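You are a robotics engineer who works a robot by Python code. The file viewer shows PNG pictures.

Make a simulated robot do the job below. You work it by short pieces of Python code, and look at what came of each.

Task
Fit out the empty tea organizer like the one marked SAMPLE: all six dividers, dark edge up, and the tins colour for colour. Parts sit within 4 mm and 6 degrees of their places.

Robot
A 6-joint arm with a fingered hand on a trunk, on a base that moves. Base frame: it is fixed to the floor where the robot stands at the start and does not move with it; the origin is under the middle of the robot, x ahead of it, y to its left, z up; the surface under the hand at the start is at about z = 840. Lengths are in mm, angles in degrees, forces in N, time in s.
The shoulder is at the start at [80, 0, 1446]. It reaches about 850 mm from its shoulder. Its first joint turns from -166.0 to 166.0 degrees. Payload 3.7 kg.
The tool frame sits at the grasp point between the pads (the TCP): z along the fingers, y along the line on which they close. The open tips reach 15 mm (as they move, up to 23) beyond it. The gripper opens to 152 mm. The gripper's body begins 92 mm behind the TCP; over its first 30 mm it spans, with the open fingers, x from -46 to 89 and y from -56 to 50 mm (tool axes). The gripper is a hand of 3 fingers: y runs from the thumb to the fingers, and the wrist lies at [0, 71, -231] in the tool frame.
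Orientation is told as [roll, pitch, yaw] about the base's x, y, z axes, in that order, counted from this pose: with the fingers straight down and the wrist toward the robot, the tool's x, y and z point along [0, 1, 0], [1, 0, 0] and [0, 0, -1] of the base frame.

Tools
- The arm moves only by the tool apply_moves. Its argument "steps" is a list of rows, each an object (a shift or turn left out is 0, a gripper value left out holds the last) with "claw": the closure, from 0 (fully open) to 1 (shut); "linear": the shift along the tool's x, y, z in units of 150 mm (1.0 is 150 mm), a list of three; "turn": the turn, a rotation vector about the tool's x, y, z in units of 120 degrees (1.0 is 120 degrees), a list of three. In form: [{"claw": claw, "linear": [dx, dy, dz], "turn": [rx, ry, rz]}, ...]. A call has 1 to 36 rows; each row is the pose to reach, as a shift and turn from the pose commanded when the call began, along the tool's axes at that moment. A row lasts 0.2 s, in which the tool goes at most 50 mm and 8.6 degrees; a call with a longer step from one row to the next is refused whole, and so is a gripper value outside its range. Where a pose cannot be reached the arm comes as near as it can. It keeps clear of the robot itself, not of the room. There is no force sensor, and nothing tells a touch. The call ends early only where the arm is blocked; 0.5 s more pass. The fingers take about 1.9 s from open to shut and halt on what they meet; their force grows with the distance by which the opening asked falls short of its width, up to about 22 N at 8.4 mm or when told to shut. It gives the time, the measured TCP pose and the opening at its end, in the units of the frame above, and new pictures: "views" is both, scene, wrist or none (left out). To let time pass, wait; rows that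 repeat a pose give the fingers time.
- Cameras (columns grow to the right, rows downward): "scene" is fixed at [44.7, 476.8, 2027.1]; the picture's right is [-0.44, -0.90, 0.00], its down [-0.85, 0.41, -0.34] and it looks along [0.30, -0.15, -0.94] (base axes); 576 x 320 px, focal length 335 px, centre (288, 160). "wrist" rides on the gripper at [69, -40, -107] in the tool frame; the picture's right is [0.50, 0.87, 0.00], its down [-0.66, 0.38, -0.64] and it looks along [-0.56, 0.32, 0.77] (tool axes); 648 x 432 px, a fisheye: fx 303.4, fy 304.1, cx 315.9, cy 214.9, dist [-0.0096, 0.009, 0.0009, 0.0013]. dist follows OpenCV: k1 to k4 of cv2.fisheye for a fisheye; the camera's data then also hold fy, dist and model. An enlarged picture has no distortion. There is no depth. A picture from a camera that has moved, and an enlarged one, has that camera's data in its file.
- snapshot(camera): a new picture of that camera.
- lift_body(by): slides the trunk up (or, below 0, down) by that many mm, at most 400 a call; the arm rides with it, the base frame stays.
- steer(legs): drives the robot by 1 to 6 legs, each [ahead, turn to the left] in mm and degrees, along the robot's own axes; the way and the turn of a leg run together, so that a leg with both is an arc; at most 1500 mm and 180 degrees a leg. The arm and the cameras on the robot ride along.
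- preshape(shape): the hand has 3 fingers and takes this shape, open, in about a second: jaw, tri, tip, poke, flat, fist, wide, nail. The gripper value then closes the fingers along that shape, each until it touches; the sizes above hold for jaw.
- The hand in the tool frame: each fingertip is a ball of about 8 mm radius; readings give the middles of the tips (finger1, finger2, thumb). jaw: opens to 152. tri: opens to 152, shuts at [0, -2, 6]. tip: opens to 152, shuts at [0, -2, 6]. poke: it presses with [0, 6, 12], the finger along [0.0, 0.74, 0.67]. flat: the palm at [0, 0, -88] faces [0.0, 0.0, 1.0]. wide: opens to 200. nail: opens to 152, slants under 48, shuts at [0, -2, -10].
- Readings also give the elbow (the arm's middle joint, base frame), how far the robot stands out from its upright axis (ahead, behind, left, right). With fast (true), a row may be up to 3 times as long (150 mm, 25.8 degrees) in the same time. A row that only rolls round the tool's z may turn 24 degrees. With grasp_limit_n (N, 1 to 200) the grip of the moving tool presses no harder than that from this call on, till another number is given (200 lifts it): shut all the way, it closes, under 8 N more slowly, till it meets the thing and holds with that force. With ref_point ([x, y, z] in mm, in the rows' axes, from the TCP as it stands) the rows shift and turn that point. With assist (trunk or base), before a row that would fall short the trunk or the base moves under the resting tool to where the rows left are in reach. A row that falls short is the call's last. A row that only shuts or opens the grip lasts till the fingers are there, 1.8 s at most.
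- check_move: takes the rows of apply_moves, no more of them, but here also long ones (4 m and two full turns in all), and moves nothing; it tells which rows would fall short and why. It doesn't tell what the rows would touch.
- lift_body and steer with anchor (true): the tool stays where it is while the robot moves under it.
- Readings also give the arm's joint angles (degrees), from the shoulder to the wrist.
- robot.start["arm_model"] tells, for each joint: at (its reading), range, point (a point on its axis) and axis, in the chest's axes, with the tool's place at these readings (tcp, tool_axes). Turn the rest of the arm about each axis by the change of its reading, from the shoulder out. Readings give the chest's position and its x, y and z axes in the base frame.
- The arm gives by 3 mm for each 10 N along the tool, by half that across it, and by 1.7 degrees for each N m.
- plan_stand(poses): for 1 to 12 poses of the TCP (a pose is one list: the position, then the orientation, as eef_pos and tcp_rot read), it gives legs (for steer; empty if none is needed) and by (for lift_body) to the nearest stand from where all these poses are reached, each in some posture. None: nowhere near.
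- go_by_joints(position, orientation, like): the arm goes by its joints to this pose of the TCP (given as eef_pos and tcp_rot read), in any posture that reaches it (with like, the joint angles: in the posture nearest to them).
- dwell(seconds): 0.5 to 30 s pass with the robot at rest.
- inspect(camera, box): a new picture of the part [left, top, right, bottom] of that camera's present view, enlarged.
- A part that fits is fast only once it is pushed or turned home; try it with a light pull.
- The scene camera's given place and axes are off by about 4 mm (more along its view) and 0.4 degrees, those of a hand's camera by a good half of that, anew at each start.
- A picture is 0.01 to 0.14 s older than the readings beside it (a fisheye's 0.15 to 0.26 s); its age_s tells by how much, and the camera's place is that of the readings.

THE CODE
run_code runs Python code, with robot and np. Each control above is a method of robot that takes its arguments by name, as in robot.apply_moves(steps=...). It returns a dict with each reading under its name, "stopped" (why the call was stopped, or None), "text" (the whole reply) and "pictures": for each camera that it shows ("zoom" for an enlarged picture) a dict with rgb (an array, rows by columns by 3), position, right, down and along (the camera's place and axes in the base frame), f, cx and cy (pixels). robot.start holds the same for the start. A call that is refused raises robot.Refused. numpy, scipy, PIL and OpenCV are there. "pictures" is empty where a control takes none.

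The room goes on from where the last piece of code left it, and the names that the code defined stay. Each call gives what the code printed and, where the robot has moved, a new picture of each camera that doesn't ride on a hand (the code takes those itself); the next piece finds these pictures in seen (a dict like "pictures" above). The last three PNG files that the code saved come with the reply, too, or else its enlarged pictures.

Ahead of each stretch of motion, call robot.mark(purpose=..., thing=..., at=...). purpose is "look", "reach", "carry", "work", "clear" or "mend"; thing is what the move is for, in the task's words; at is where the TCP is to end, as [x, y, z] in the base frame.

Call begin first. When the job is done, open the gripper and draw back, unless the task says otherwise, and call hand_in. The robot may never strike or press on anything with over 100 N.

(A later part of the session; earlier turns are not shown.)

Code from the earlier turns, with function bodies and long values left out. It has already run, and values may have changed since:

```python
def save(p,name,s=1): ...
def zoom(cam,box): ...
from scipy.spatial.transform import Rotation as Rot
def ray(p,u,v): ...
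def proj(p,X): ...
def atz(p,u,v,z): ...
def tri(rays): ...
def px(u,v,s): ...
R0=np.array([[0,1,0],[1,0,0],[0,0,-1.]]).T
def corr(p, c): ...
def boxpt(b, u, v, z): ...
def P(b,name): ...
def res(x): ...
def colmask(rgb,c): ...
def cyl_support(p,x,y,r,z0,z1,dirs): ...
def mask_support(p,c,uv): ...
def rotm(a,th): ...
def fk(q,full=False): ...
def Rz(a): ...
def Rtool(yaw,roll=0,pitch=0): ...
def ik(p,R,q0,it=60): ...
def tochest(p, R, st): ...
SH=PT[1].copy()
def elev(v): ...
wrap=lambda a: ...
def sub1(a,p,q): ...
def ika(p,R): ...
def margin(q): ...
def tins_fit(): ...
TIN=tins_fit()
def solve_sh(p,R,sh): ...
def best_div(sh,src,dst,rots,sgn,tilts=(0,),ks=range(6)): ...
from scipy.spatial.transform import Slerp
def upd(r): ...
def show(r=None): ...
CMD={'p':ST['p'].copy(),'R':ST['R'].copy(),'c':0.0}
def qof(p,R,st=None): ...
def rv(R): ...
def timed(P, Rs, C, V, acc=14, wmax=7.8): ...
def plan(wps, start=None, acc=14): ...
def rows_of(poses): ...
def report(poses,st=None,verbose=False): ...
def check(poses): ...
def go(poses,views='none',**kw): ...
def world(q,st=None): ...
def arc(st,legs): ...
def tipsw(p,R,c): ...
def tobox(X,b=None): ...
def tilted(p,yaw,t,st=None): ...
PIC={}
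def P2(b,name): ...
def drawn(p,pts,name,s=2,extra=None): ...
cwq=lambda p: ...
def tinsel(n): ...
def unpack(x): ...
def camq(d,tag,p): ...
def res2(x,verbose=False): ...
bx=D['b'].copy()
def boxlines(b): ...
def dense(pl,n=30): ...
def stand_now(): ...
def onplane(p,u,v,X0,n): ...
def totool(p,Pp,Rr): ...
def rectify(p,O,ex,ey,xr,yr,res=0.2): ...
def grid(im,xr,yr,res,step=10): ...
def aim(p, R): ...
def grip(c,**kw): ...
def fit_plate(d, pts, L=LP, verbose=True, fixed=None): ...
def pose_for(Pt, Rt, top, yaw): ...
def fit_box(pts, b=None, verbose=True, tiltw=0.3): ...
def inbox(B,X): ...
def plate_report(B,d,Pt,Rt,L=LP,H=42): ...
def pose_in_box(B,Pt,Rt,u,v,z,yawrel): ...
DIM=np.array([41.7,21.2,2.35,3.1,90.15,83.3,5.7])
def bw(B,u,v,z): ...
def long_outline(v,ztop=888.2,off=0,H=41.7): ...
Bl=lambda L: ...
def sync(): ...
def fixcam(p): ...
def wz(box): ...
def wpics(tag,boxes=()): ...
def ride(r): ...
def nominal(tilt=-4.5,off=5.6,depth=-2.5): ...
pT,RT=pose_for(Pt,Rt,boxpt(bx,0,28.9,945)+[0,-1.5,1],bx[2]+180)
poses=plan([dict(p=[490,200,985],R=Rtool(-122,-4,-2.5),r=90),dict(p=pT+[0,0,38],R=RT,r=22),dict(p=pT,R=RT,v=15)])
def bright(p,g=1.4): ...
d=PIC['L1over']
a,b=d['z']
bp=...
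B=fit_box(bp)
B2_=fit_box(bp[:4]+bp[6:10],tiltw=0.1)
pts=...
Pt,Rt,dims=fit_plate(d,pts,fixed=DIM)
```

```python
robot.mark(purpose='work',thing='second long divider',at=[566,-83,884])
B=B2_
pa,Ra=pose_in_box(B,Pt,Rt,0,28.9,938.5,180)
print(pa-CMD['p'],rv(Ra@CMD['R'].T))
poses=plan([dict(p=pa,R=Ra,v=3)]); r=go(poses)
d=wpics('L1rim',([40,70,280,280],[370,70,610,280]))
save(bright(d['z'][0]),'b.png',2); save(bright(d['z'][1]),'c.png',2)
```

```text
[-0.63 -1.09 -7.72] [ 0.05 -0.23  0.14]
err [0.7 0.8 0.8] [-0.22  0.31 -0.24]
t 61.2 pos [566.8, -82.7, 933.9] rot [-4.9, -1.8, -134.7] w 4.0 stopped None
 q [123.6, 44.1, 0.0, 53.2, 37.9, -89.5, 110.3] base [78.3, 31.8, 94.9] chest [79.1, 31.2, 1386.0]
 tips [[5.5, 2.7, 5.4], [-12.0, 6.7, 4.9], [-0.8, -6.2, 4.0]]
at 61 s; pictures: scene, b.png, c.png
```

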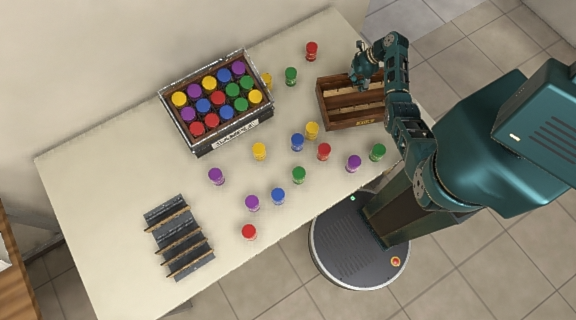

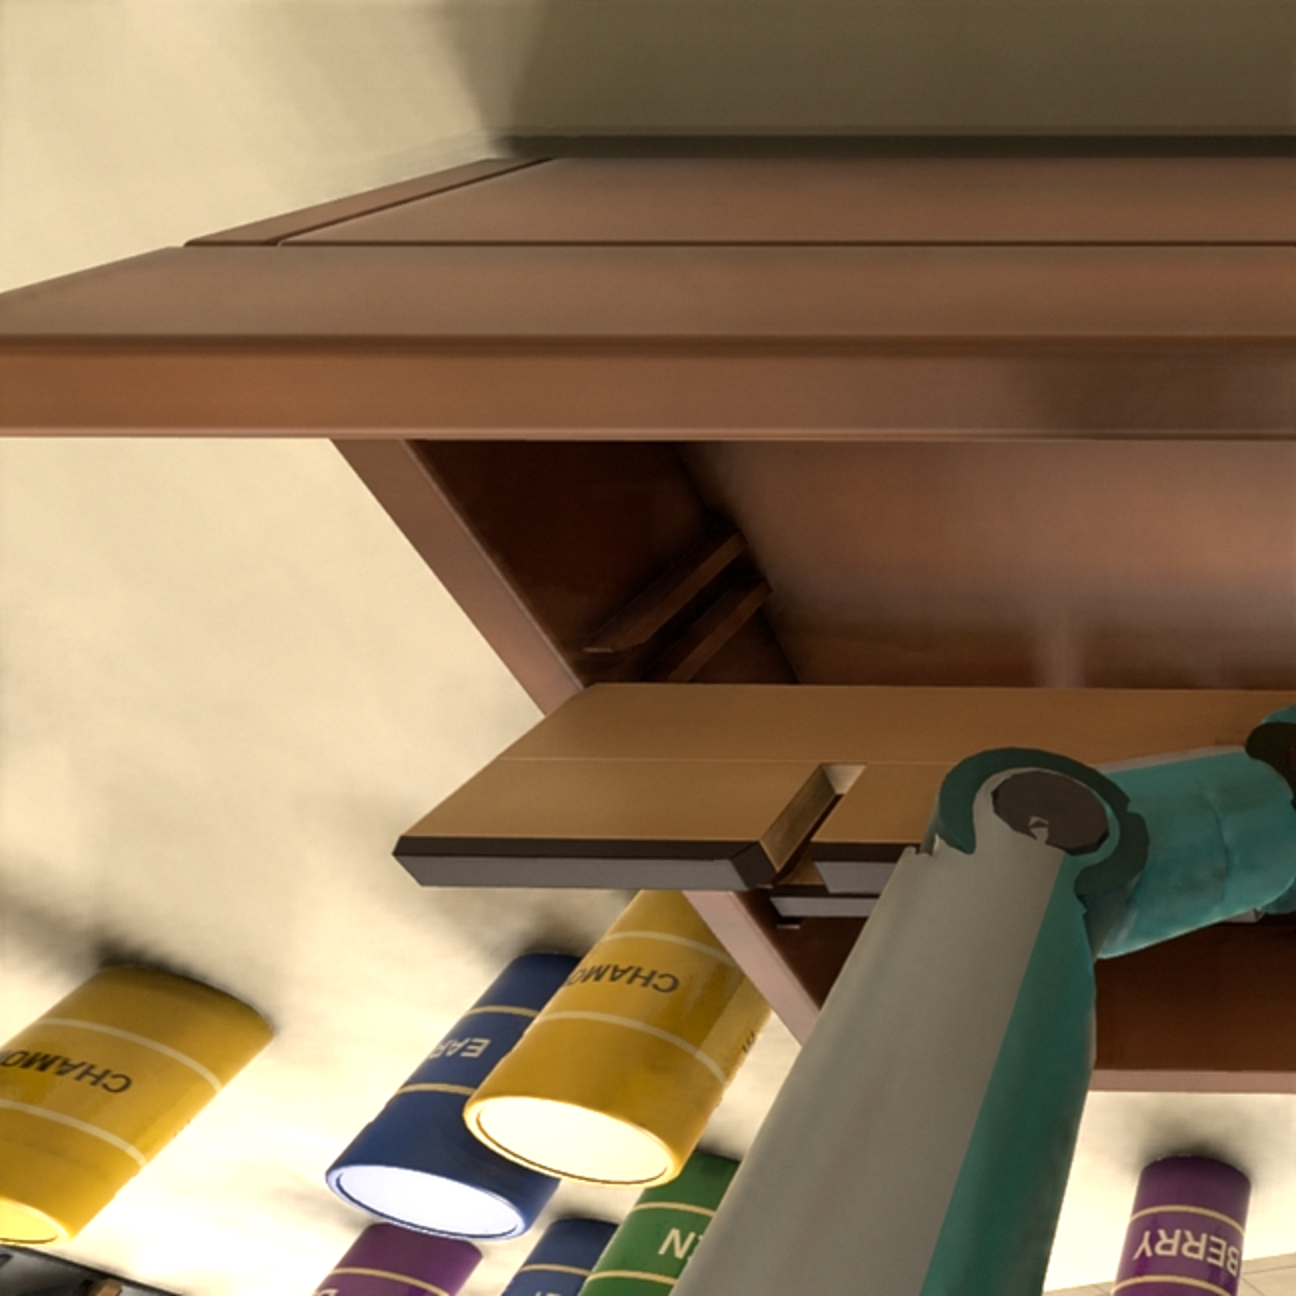

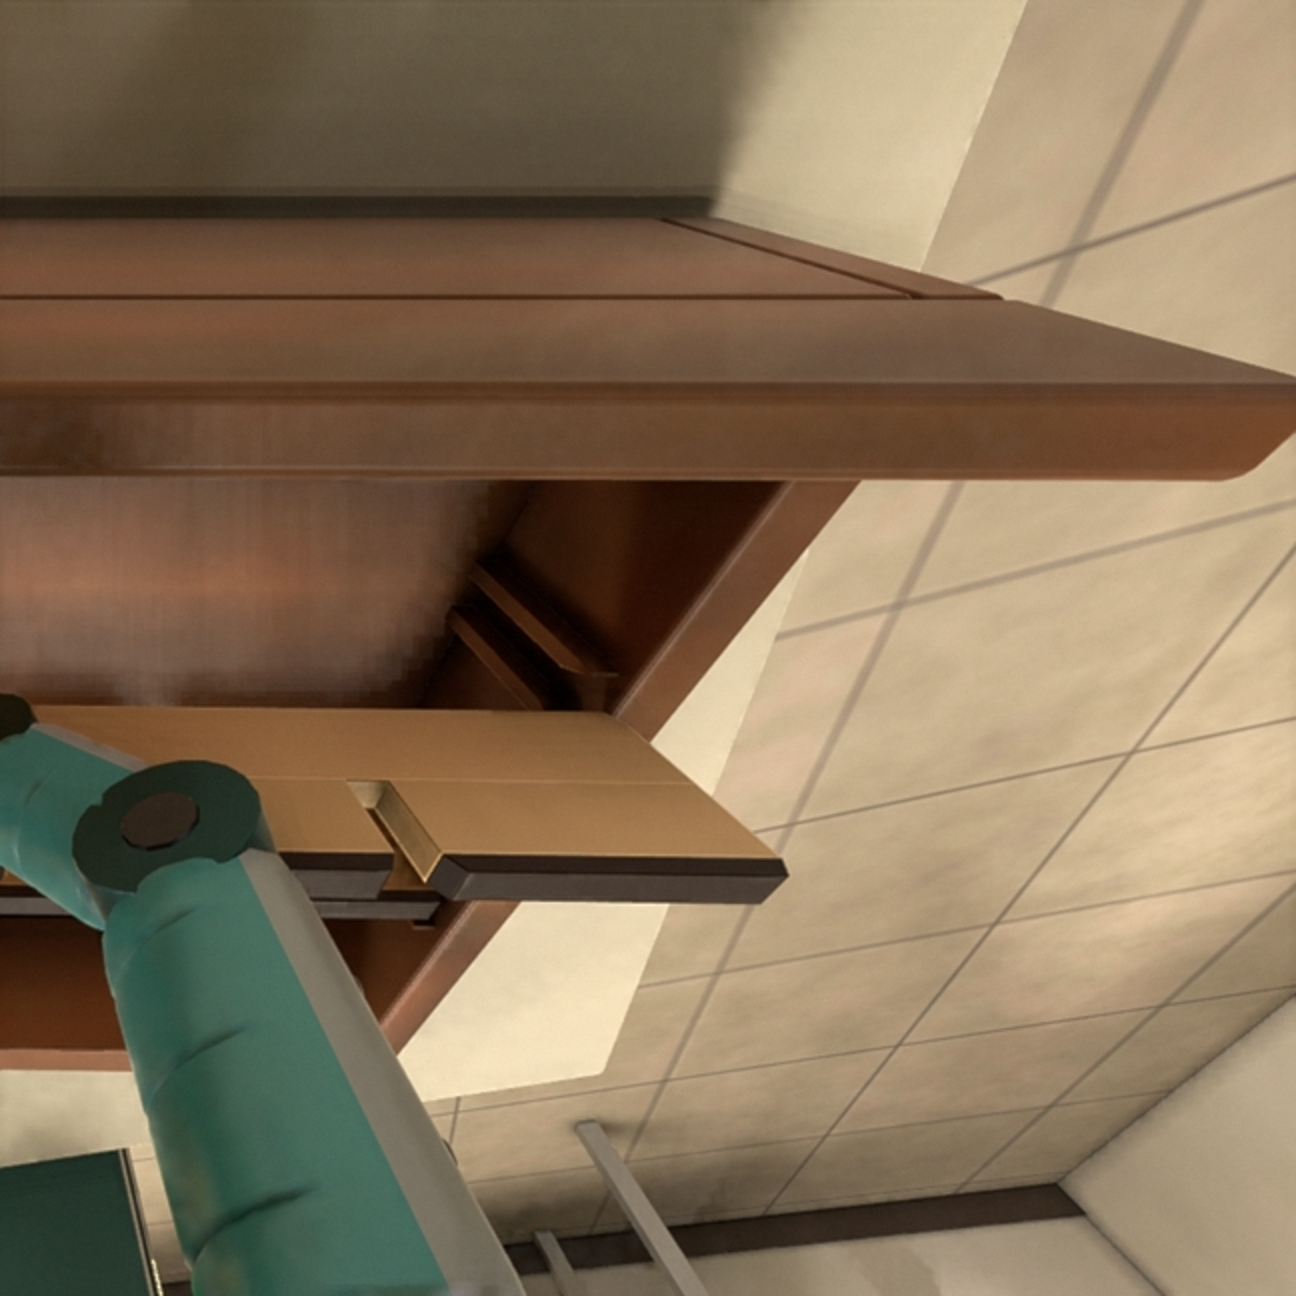

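```python
d=PIC['L1rim']; a,b=d['z']
bp=[(a,'rLBBw',582,651),(a,'rLBBi',612,651),(a,'rLFFw',777,926),(a,'rLFFi',800,926),(a,'BLot',184,246),(a,'BLob',490,159),
(b,'rRBBi',591,675),(b,'rRBBw',616,675),(b,'rRFFi',413,924),(b,'rRFFw',433,924),(b,'BRot',1005,298),(b,'BRob',718,218)]
B1_=fit_box(bp); B=fit_box(bp[:4]+bp[6:10],tiltw=0.1)
plate_report(B1_,d,Pt,Rt); plate_report(B,d,Pt,Rt)
```

```text
box offset [-0.33 -2.61 -1.06  0.08 -0.33  0.34] res [ 1.6 -1.4 -0.4 -1.3  1.2 -0.  -0.2  0.1 -0.2  0.1 -2.2  1.9  0.1 -1.3  0.1 -1.2  0.5  1.4 -0.   1.5 -0.8 -0.   1.   1.3  0.3 -1.1]
box offset [-0.39 -2.16 -0.82  0.   -0.09  0.45] res [ 1.4 -0.7 -0.7 -0.6  0.8  0.7 -0.7  0.8 -0.4 -0.8 -0.3 -0.8  0.5  2.4  0.   2.5  0.  -0.9]
top a u,v,z [139.62  29.66 938.89]
top b u,v,z [-139.68   28.82  939.62]
bot a u,v,z [139.51  29.49 896.89]
bot b u,v,z [-139.79   28.65  897.62]
top a u,v,z [139.02  29.91 939.09]
top b u,v,z [-140.27   28.54  939.15]
bot a u,v,z [139.02  29.89 897.09]
bot b u,v,z [-140.28   28.53  897.15]
at 61 s; pictures: none, as the robot has not moved
```

```python
Bm=((B[0]+B1_[0])/2,Rot.from_matrix([B[1],B1_[1]]).mean().as_matrix()); B=Bm
pa,Ra=pose_in_box(B,Pt,Rt,0,28.9,935,180); pb,Rb=pose_in_box(B,Pt,Rt,0,28.9,918,180)
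print(pa-CMD['p'],rv(Ra@CMD['R'].T),pb-pa)
poses=plan([dict(p=pa,R=Ra,v=4,r=1),dict(p=pb,v=5)]); r=go(poses)
d=wpics('L1in',([40,70,280,280],[370,70,610,280]))
save(bright(d['z'][0]),'b.png',2); save(bright(d['z'][1]),'c.png',2)
```

```text
[-0.21  0.43 -4.18] [ 0.05 -0.14  0.23] [  0.06   0.01 -17.  ]
err [ 0.9 -0.6 -0.2] [-0.12  0.03 -0.06]
t 62.5 pos [566.8, -83.6, 911.7] rot [-4.7, -1.4, -134.3] w 4.0 stopped None
 q [123.7, 44.4, 0.0, 47.9, 38.3, -85.6, 106.7] base [78.3, 31.8, 94.9] chest [79.1, 31.1, 1386.0]
 tips [[5.5, 2.7, 5.4], [-12.0, 6.7, 4.9], [-0.8, -6.2, 4.0]]
at 63 s; pictures: scene, b.png, c.png
```

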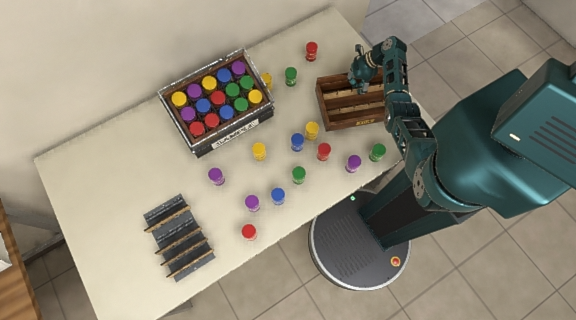

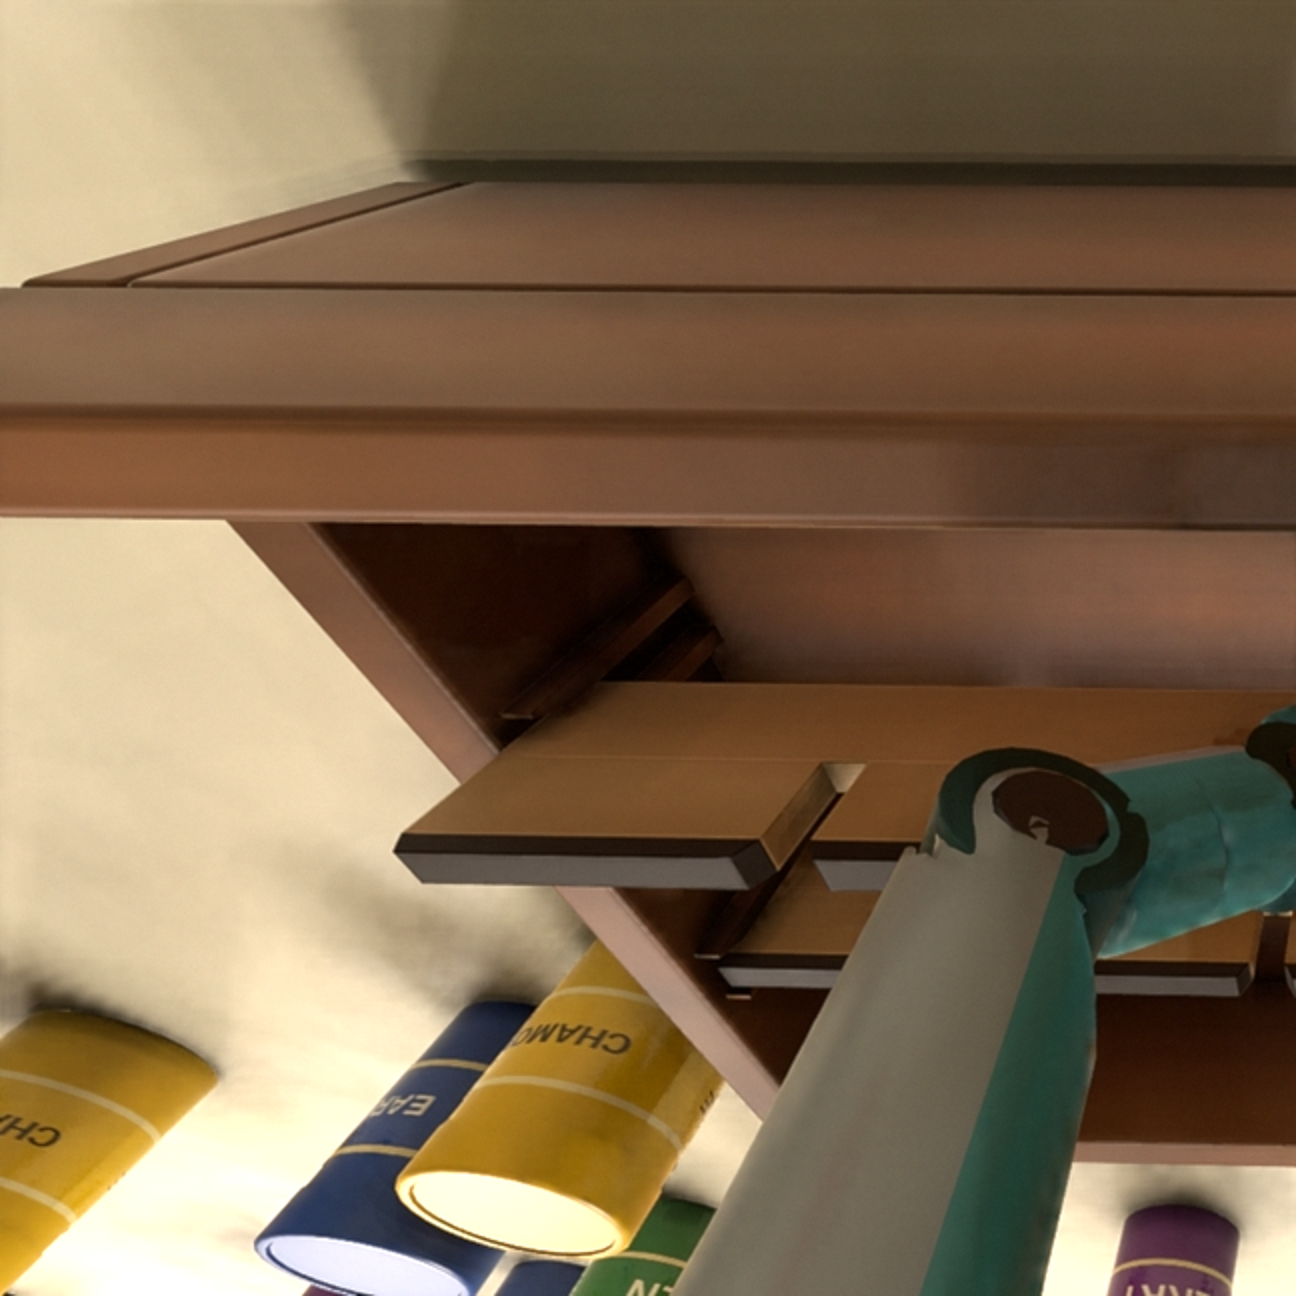

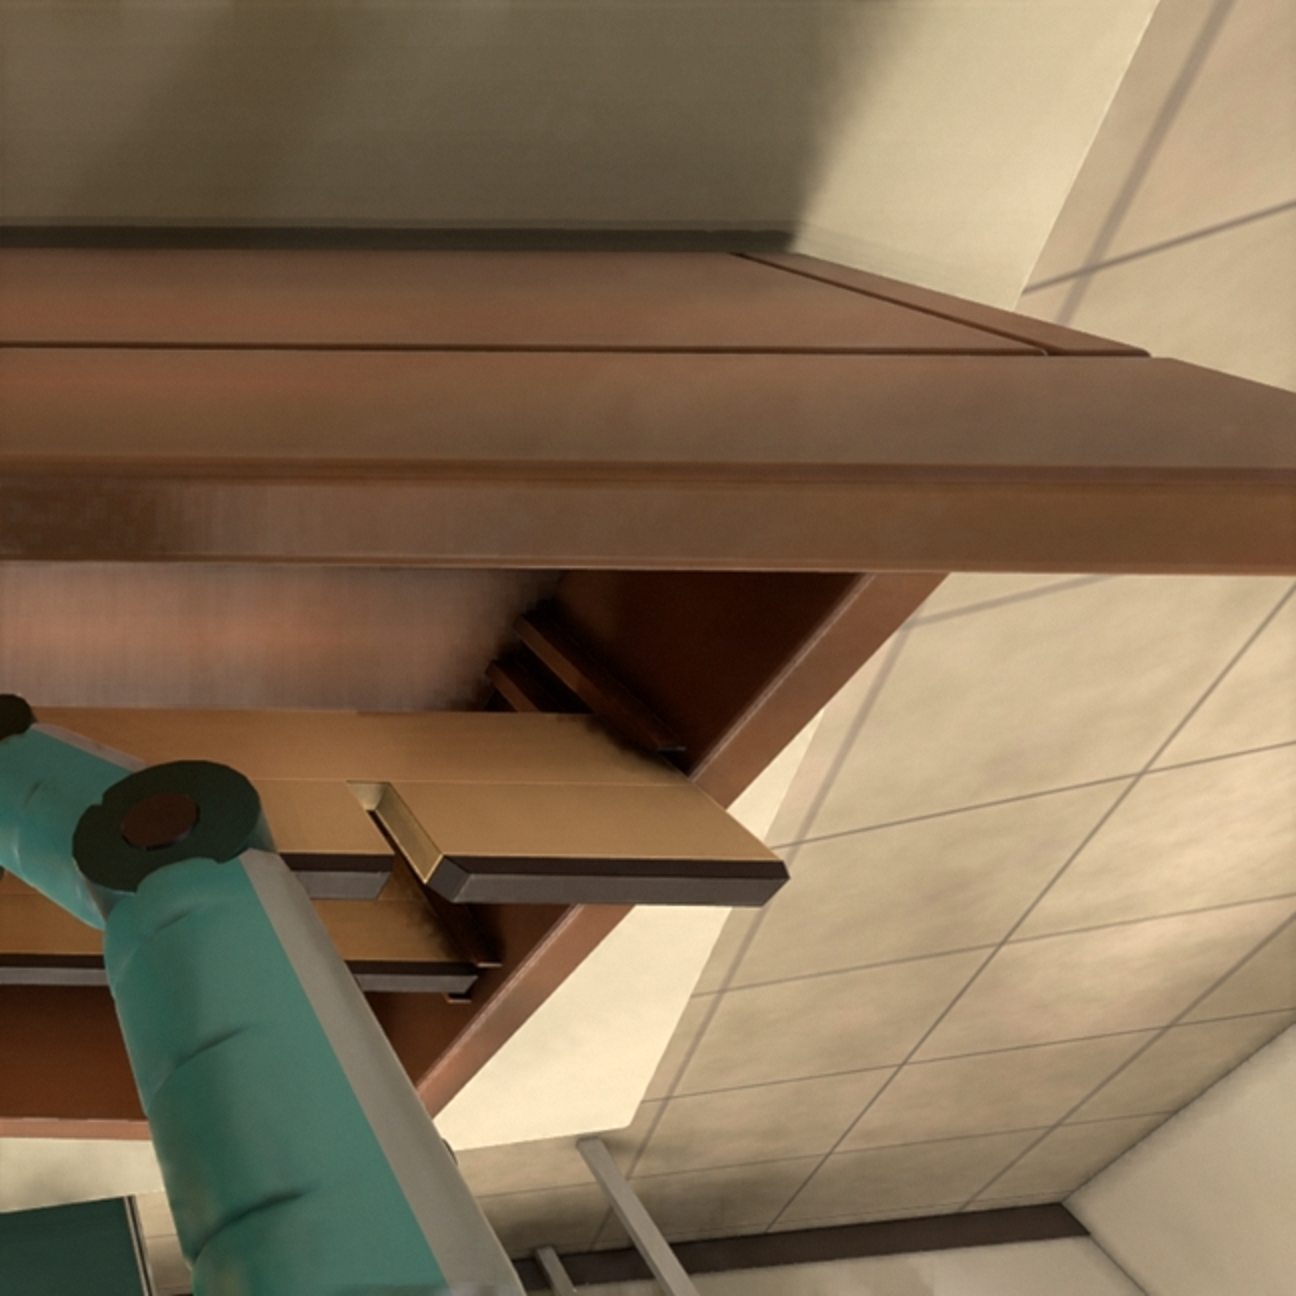

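```python
d=PIC['L1in']; a,b=d['z']
bp=[(a,'rLBBw',501,716),(a,'rLBBi',533,716),(a,'rLFBw',695,956),(a,'rLFBi',719,957),(a,'rLFFw',727,997),(a,'rLFFi',751,997),(a,'BLot',21,287),(a,'BLob',396,183),
(b,'rRBBi',659,749),(b,'rRBBw',687,749),(b,'rRFBi',479,965),(b,'rRFBw',501,965),(b,'rRFFi',447,1000),(b,'rRFFw',469,1000),(b,'BRot',1152,356),(b,'BRob',793,253)]
B1_=fit_box(bp); B=fit_box(bp[:6]+bp[8:14],tiltw=0.1)
pts=[(a,'tn',1,394,851),(a,'tf',1,422,883),(a,'mid',1,498,757),(a,'so',1,820,763),(a,'si',1,865,764),
(b,'tn',-1,790,879),(b,'tf',-1,764,906),(b,'mid',-1,700,784),(b,'so',-1,390,783),(b,'si',-1,346,781)]
Pt,Rt,dims=fit_plate(d,pts,fixed=DIM); plate_report(B1_,d,Pt,Rt); plate_report(B,d,Pt,Rt)
```

```text
box offset [-0.93 -1.69 -2.13  0.04 -0.14  0.22] res [ 1.2 -0.4 -0.5 -0.2  0.6  0.2 -0.2 -0.1  0.9  0.1 -0.4  0.3 -0.8 -0.4  0.2  1.7 -1.3 -1.  -1.7 -0.8 -0.  -0.3 -0.4 -0.1  1.1  0.5  0.2  0.7  0.1 -0.1  4.
  2.1  0.1 -0.5]
box offset [-0.89 -1.76 -1.97  0.02 -0.13  0.2 ] res [ 0.9 -0.5 -0.8 -0.3  0.4  0.2 -0.4 -0.1  0.7  0.1 -0.6  0.3 -0.7 -0.7 -1.1 -0.5  0.3  0.1 -0.   0.3  1.4  0.9  0.5  1.1  0.2 -1.3]
x [-2.6   0.47 -4.99 -5.2   1.34 -0.06 41.7  21.18  2.35  3.1  90.15 83.29  5.7 ] 
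res [-0.5  1.3  0.5 -0.3  0.7  0.1 -0.3 -0.6 -0.5 -0.8  1.4  0.2 -0.1 -0.2 -1.9  1.  -0.2 -0.8  0.8 -0.1  0.  -0.3  0.   0.  -0.  -0.2 -0. ] 
Rn [[-0.5, -0.87, 0.0], [-0.87, 0.5, 0.0], [-0.0, 0.0, -1.0]]
top a u,v,z [139.33  29.18 918.75]
top b u,v,z [-139.97   29.92  919.51]
bot a u,v,z [139.22  29.4  876.75]
bot b u,v,z [-140.08   30.14  877.51]
top a u,v,z [139.38  29.06 918.65]
top b u,v,z [-139.92   29.91  919.3 ]
bot a u,v,z [139.28  29.29 876.65]
bot b u,v,z [-140.01   30.13  877.3 ]
at 63 s; pictures: none, as the robot has not moved
```

```python
pa,Ra=pose_in_box(B,Pt,Rt,0,29.1,912,180); pb,Rb=pose_in_box(B,Pt,Rt,0,29.0,888,180)
Rb=Slerp([0,1],Rot.from_matrix([CMD['R'],Rb]))(0.5).as_matrix()
print(pa-CMD['p'],rv(Rb@CMD['R'].T),pb-pa)
poses=plan([dict(p=pa,R=Rb,v=6,r=2),dict(p=pb,v=6)]); r=go(poses)
d=wpics('L1down',([40,70,280,280],[370,70,610,280]))
save(bright(d['full']),'a.png',2)
```

```text
[-0.32  0.36 -7.  ] [ 0.1   0.13 -0.09] [ -0.04   0.03 -24.  ]
err [0.9 0.4 3.2] [-0.29 -0.31  0.13]
t 64.1 pos [566.5, -82.2, 884.1] rot [-4.5, -1.3, -134.2] w 4.5 stopped None
 q [123.6, 45.8, 0.0, 39.0, 39.0, -79.6, 101.9] base [78.3, 31.8, 94.9] chest [78.5, 30.1, 1386.0]
 tips [[5.5, 2.7, 5.4], [-12.0, 6.7, 4.9], [-0.8, -6.2, 4.0]]
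at 64 s; pictures: scene, a.png
```

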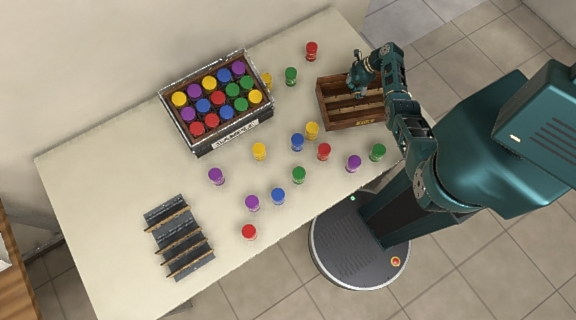

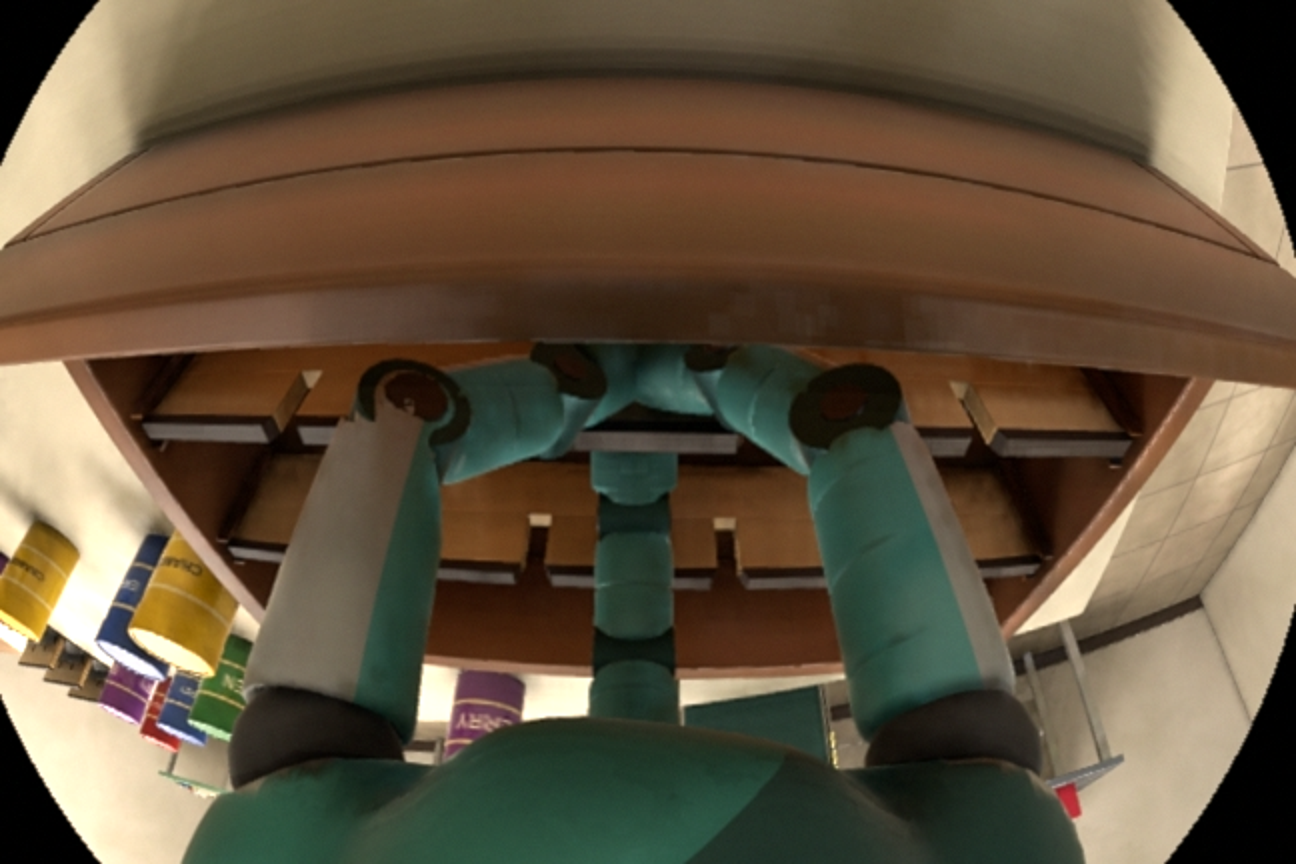

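```python
robot.mark(purpose='clear',thing='second long divider',at=[545,-75,970])
p0=CMD['p'].copy(); R_=CMD['R'].copy()
pre=[(p0+[0,0,2.5],R_,0.93),(p0+[0,0,3],R_,0.83)]
poses=pre+plan([dict(p=p0+[0,0,30],v=18,r=15),dict(p=[535,-72,968],yaw=-134.7)],start=dict(p=pre[-1][0],R=R_,c=0.83))
report(poses); r=go(poses)
d=wpics('L1done',([20,0,330,280],[310,0,630,280]))
save(bright(d['full']),'a.png',2)
zs4=zoom('scene',[310,62,410,135]); save(zs4,'b.png',2)
def score(p,R,sh):
    q,m,mm=solve_sh(p,R,sh)
    if q is None: return -50
    return min(q[2]-24,q[4]+115,172-abs(q[5]))
SR=[(416,762),(329,752),(286,747),(243,742)]
res_=[]
for xs in range(100,261,20):
  for ys in range(200,361,20):
    for zs in (1340,1360,1386,1410,1440):
        sh=(xs,ys,zs); m=[]
        for s_ in SR: m+=[score([*s_,z],Rtool(-53.3),sh) for z in (881,950)]
        for u in (86.7,-86.7): m+=[score(boxpt(bx,u,0,z),Rtool(-164.7),sh) for z in (884,965)]
        m.append(score([465,ys,965],Rtool(-135),sh))
        res_.append((round(min(m),1),sh,np.round(m).tolist()))
res_.sort(key=lambda r:-r[0])
for r_ in res_[:14]: print(r_)
```

```text
rows 7 joint margins [ 40.  78.  37. 125.  16.  55.] max step 15.6
err [-2.  -1.  -1.5] [ 0.07 -0.21 -0.  ]
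t 66.3 pos [533.0, -73.0, 966.5] rot [0.1, 0.2, -134.7] w 26.9 stopped None
 q [124.5, 33.8, 0.0, 80.3, 39.1, -98.9, 116.7] base [78.3, 31.8, 94.9] chest [78.9, 29.0, 1386.7]
 tips [[18.6, 10.9, 5.9], [-19.0, 11.4, 5.8], [0.3, -20.7, 5.6]]
(np.float64(18.8), (260, 260, 1440), [19.0, 37.0, 37.0, 37.0, 42.0, 37.0, 39.0, 32.0, 34.0, 20.0, 29.0, 19.0, 20.0])
(np.float64(18.5), (260, 280, 1440), [29.0, 34.0, 44.0, 35.0, 44.0, 36.0, 38.0, 31.0, 33.0, 20.0, 19.0, 21.0, 20.0])
(np.float64(13.9), (220, 260, 1410), [20.0, 32.0, 41.0, 31.0, 44.0, 31.0, 41.0, 32.0, 32.0, 19.0, 30.0, 20.0, 14.0])
(np.float64(13.9), (220, 280, 1410), [29.0, 29.0, 40.0, 28.0, 41.0, 29.0, 40.0, 30.0, 32.0, 19.0, 20.0, 21.0, 14.0])
(np.float64(13.7), (240, 260, 1410), [25.0, 32.0, 43.0, 31.0, 44.0, 32.0, 38.0, 31.0, 30.0, 17.0, 30.0, 17.0, 14.0])
(np.float64(13.7), (240, 280, 1410), [34.0, 29.0, 41.0, 29.0, 42.0, 30.0, 37.0, 31.0, 30.0, 17.0, 25.0, 19.0, 14.0])
(np.float64(13.6), (200, 280, 1410), [24.0, 29.0, 40.0, 28.0, 40.0, 28.0, 42.0, 30.0, 34.0, 21.0, 14.0, 24.0, 14.0])
(np.float64(13.6), (260, 260, 1410), [29.0, 32.0, 44.0, 32.0, 41.0, 33.0, 35.0, 29.0, 28.0, 15.0, 28.0, 15.0, 14.0])
(np.float64(13.6), (260, 280, 1410), [37.0, 29.0, 42.0, 30.0, 40.0, 31.0, 35.0, 28.0, 28.0, 15.0, 29.0, 17.0, 14.0])
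(np.float64(13.6), (260, 300, 1410), [38.0, 26.0, 40.0, 27.0, 40.0, 29.0, 34.0, 28.0, 28.0, 15.0, 19.0, 19.0, 14.0])
(np.float64(13.5), (260, 240, 1410), [19.0, 35.0, 37.0, 35.0, 42.0, 35.0, 36.0, 30.0, 29.0, 15.0, 26.0, 13.0, 14.0])
(np.float64(13.3), (240, 240, 1410), [13.0, 34.0, 35.0, 34.0, 41.0, 35.0, 39.0, 32.0, 31.0, 17.0, 29.0, 16.0, 14.0])
(np.float64(13.1), (240, 300, 1410), [38.0, 26.0, 39.0, 27.0, 40.0, 28.0, 37.0, 29.0, 30.0, 17.0, 13.0, 21.0, 14.0])
(np.float64(13.0), (240, 280, 1440), [24.0, 34.0, 42.0, 34.0, 47.0, 35.0, 41.0, 33.0, 35.0, 22.0, 13.0, 24.0, 20.0])
at 66 s; pictures: scene, a.png, b.png
```

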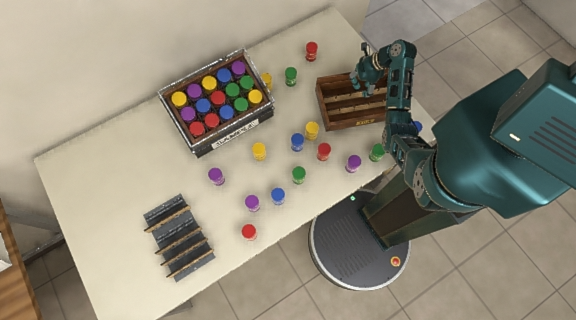

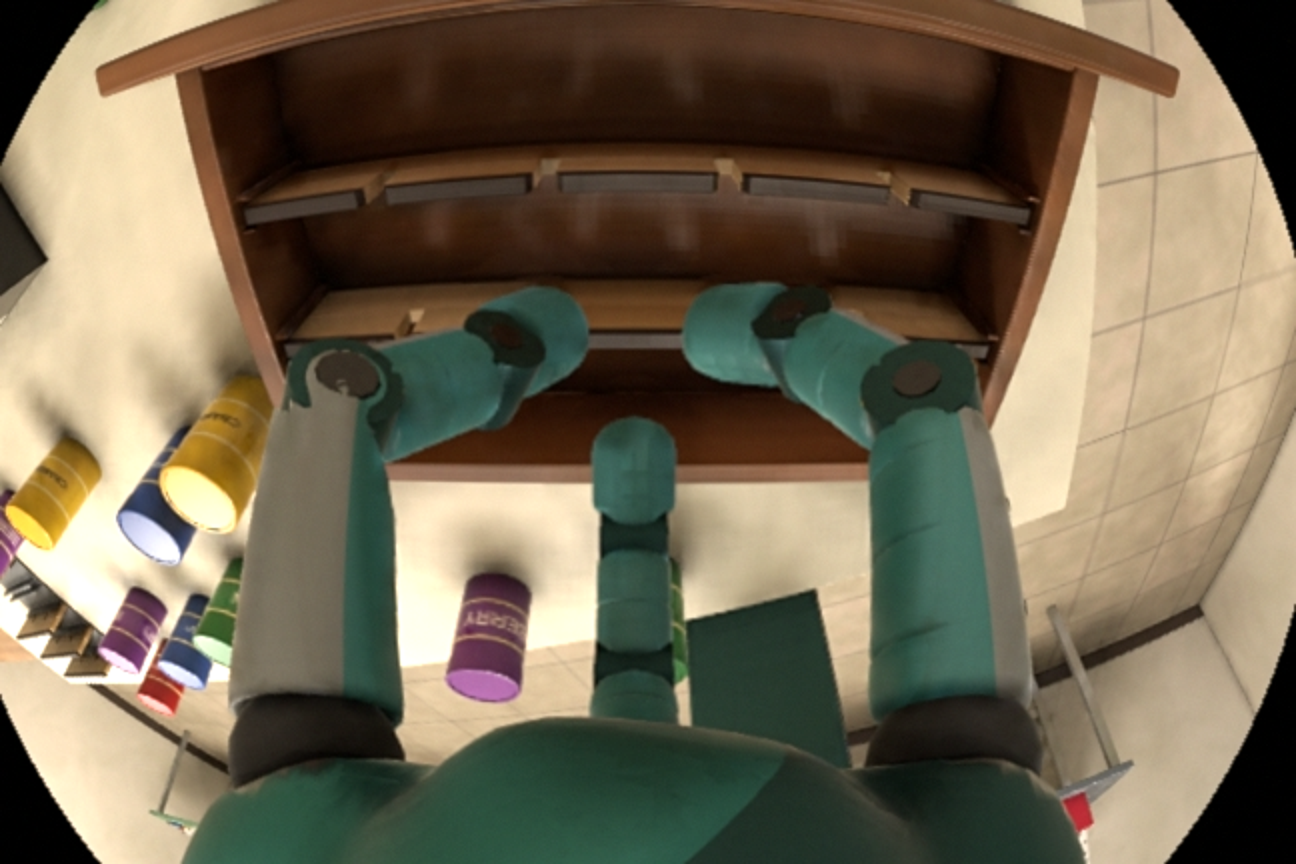

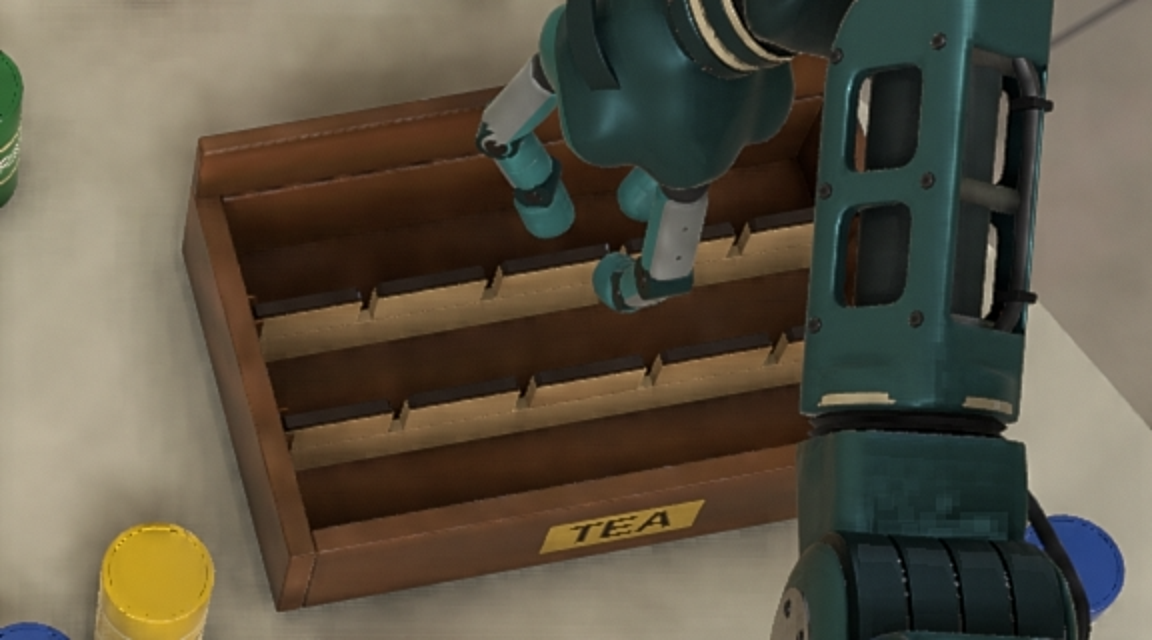

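```python
print([r_ for r_ in res_ if r_[1][2]==1386][:5])
TIN['B1'][:2]=[473,228]
CELL={(rw,i+1):boxpt(bx,(2-i)*57.8,v,0)[:2] for rw,v in (('B',57.8),('M',0),('F',-57.8)) for i in range(5)}
def elbow_x(p,R,sh,head):
    q,m,mm=solve_sh(p,R,sh); pts=fk(q,True)[2]; e=Rz(-head)@(pts[2]-SH); return e
def tin_score(n,sh,head=0):
    xy=TIN[n][:2]; az=np.degrees(np.arctan2(xy[1]-sh[1],xy[0]-sh[0])); best=-50
    for rel in (-125,-135,-145,-155):
        m=min(score([*xy,z],Rtool(az+rel),sh) for z in (908,992))
        if m>0:
            e=elbow_x([*xy,992],Rtool(az+rel),sh,head)
            if e[0]<-55: m=-1
        best=max(best,m)
    return best
def cell_score(c,sh):
    psi=-134.7 if c[0]=='B' else -155
    return min(score([*CELL[c],z],Rtool(psi),sh) for z in (914,992))
out=[]
for zs in (1386,1420,1450,1478):
  for xs in range(80,321,40):
    for ys in range(40,321,40):
        sh=(xs,ys,zs); ts=[n for n in TIN if tin_score(n,sh)>=5]; cl=[c[0]+str(c[1]) for c in CELL if cell_score(c,sh)>=5]
        out.append((len(ts),len(cl),sh,[n for n in TIN if n not in ts],[c[0]+str(c[1]) for c in CELL if c[0]+str(c[1]) not in cl]))
out.sort(key=lambda r:-(r[0]+r[1]))
for o in out[:40]: print(o)
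```

```text
[(np.float64(9.8), (180, 260, 1386), [15.0, 30.0, 38.0, 27.0, 38.0, 26.0, 39.0, 27.0, 32.0, 19.0, 27.0, 21.0, 10.0]), (np.float64(9.8), (180, 280, 1386), [26.0, 26.0, 35.0, 24.0, 35.0, 24.0, 37.0, 25.0, 33.0, 19.0, 16.0, 23.0, 10.0]), (np.float64(9.1), (200, 260, 1386), [22.0, 29.0, 38.0, 27.0, 39.0, 27.0, 40.0, 28.0, 30.0, 17.0, 32.0, 19.0, 9.0]), (np.float64(9.1), (200, 280, 1386), [31.0, 25.0, 35.0, 24.0, 36.0, 25.0, 37.0, 25.0, 30.0, 17.0, 23.0, 21.0, 9.0]), (np.float64(9.1), (200, 300, 1386), [34.0, 22.0, 33.0, 22.0, 34.0, 22.0, 36.0, 23.0, 30.0, 17.0, 9.0, 23.0, 9.0])]
(13, 15, (240, 80, 1478), ['R1', 'R2'], [])
(12, 15, (120, 120, 1386), ['R1', 'G1', 'Y1'], [])
(14, 13, (160, 240, 1386), ['R1'], ['B4', 'B5'])
(12, 15, (160, 80, 1420), ['R1', 'Y1', 'P1'], [])
(12, 15, (160, 120, 1420), ['R1', 'Y1', 'P1'], [])
(12, 15, (200, 120, 1450), ['R1', 'R2', 'P1'], [])
(12, 15, (200, 160, 1450), ['R1', 'R2', 'G3'], [])
(12, 15, (240, 120, 1478), ['R1', 'R2', 'G3'], [])
(12, 15, (240, 160, 1478), ['R1', 'R2', 'G3'], [])
(11, 15, (80, 40, 1386), ['R1', 'G1', 'Y1', 'P2'], [])
(11, 15, (80, 80, 1386), ['R1', 'G1', 'Y1', 'P2'], [])
(12, 14, (80, 120, 1386), ['R1', 'G1', 'Y1'], ['B5'])
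(11, 15, (120, 40, 1386), ['R1', 'G1', 'Y1', 'P2'], [])
(11, 15, (120, 80, 1386), ['R1', 'G1', 'Y1', 'P1'], [])
(12, 14, (120, 160, 1386), ['R1', 'G1', 'Y1'], ['B5'])
(13, 13, (160, 120, 1386), ['R1', 'P1'], ['F4', 'F5'])
(11, 15, (80, 40, 1420), ['R1', 'G1', 'Y1', 'P2'], [])
(11, 15, (120, 80, 1420), ['R1', 'G1', 'Y1', 'P1'], [])
(12, 14, (160, 160, 1420), ['R1', 'Y1', 'P1'], ['B5'])
(13, 13, (160, 200, 1420), ['R1', 'Y1'], ['B4', 'B5'])
(13, 13, (200, 80, 1420), ['R1', 'P1'], ['B5', 'F5'])
(11, 15, (80, 40, 1450), ['R1', 'G1', 'Y1', 'P2'], [])
(11, 15, (160, 80, 1450), ['R1', 'G1', 'Y1', 'P1'], [])
(11, 15, (160, 120, 1450), ['R1', 'G1', 'Y1', 'P1'], [])
(11, 15, (200, 80, 1450), ['R1', 'Y1', 'R2', 'P1'], [])
(12, 14, (200, 200, 1450), ['R1', 'R2', 'G3'], ['B5'])
(13, 13, (240, 80, 1450), ['R1', 'R2'], ['B5', 'F5'])
(11, 15, (200, 80, 1478), ['R1', 'Y1', 'R2', 'P1'], [])
(11, 15, (200, 120, 1478), ['R1', 'Y1', 'R2', 'P1'], [])
(11, 15, (240, 40, 1478), ['R1', 'R2', 'P1', 'P2'], [])
(13, 13, (280, 40, 1478), ['R2', 'P1'], ['B5', 'F5'])
(12, 13, (80, 160, 1386), ['R1', 'G1', 'Y1'], ['B4', 'B5'])
(12, 13, (120, 200, 1386), ['R1', 'G1', 'Y1'], ['B4', 'B5'])
(12, 13, (160, 80, 1386), ['R1', 'Y1', 'P1'], ['F4', 'F5'])
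(13, 12, (160, 160, 1386), ['R1', 'P1'], ['F3', 'F4', 'F5'])
(14, 11, (160, 200, 1386), ['R1'], ['B5', 'F3', 'F4', 'F5'])
(11, 14, (80, 80, 1420), ['R1', 'G1', 'Y1', 'P2'], ['B5'])
(12, 13, (80, 120, 1420), ['R1', 'G1', 'Y1'], ['B4', 'B5'])
(10, 15, (120, 40, 1420), ['R1', 'G1', 'Y1', 'P1', 'P2'], [])
(11, 14, (120, 120, 1420), ['R1', 'G1', 'Y1', 'P1'], ['B5'])
at 66 s; pictures: none, as the robot has not moved
```

```python
d=PIC['L1done']; a=wz([100,50,330,200]); b=wz([310,50,540,200]); d['z']+=[a,b]
save(bright(a),'a.png',2); save(bright(b),'b.png',2)
```

```text
at 66 s; pictures: a.png, b.png
```

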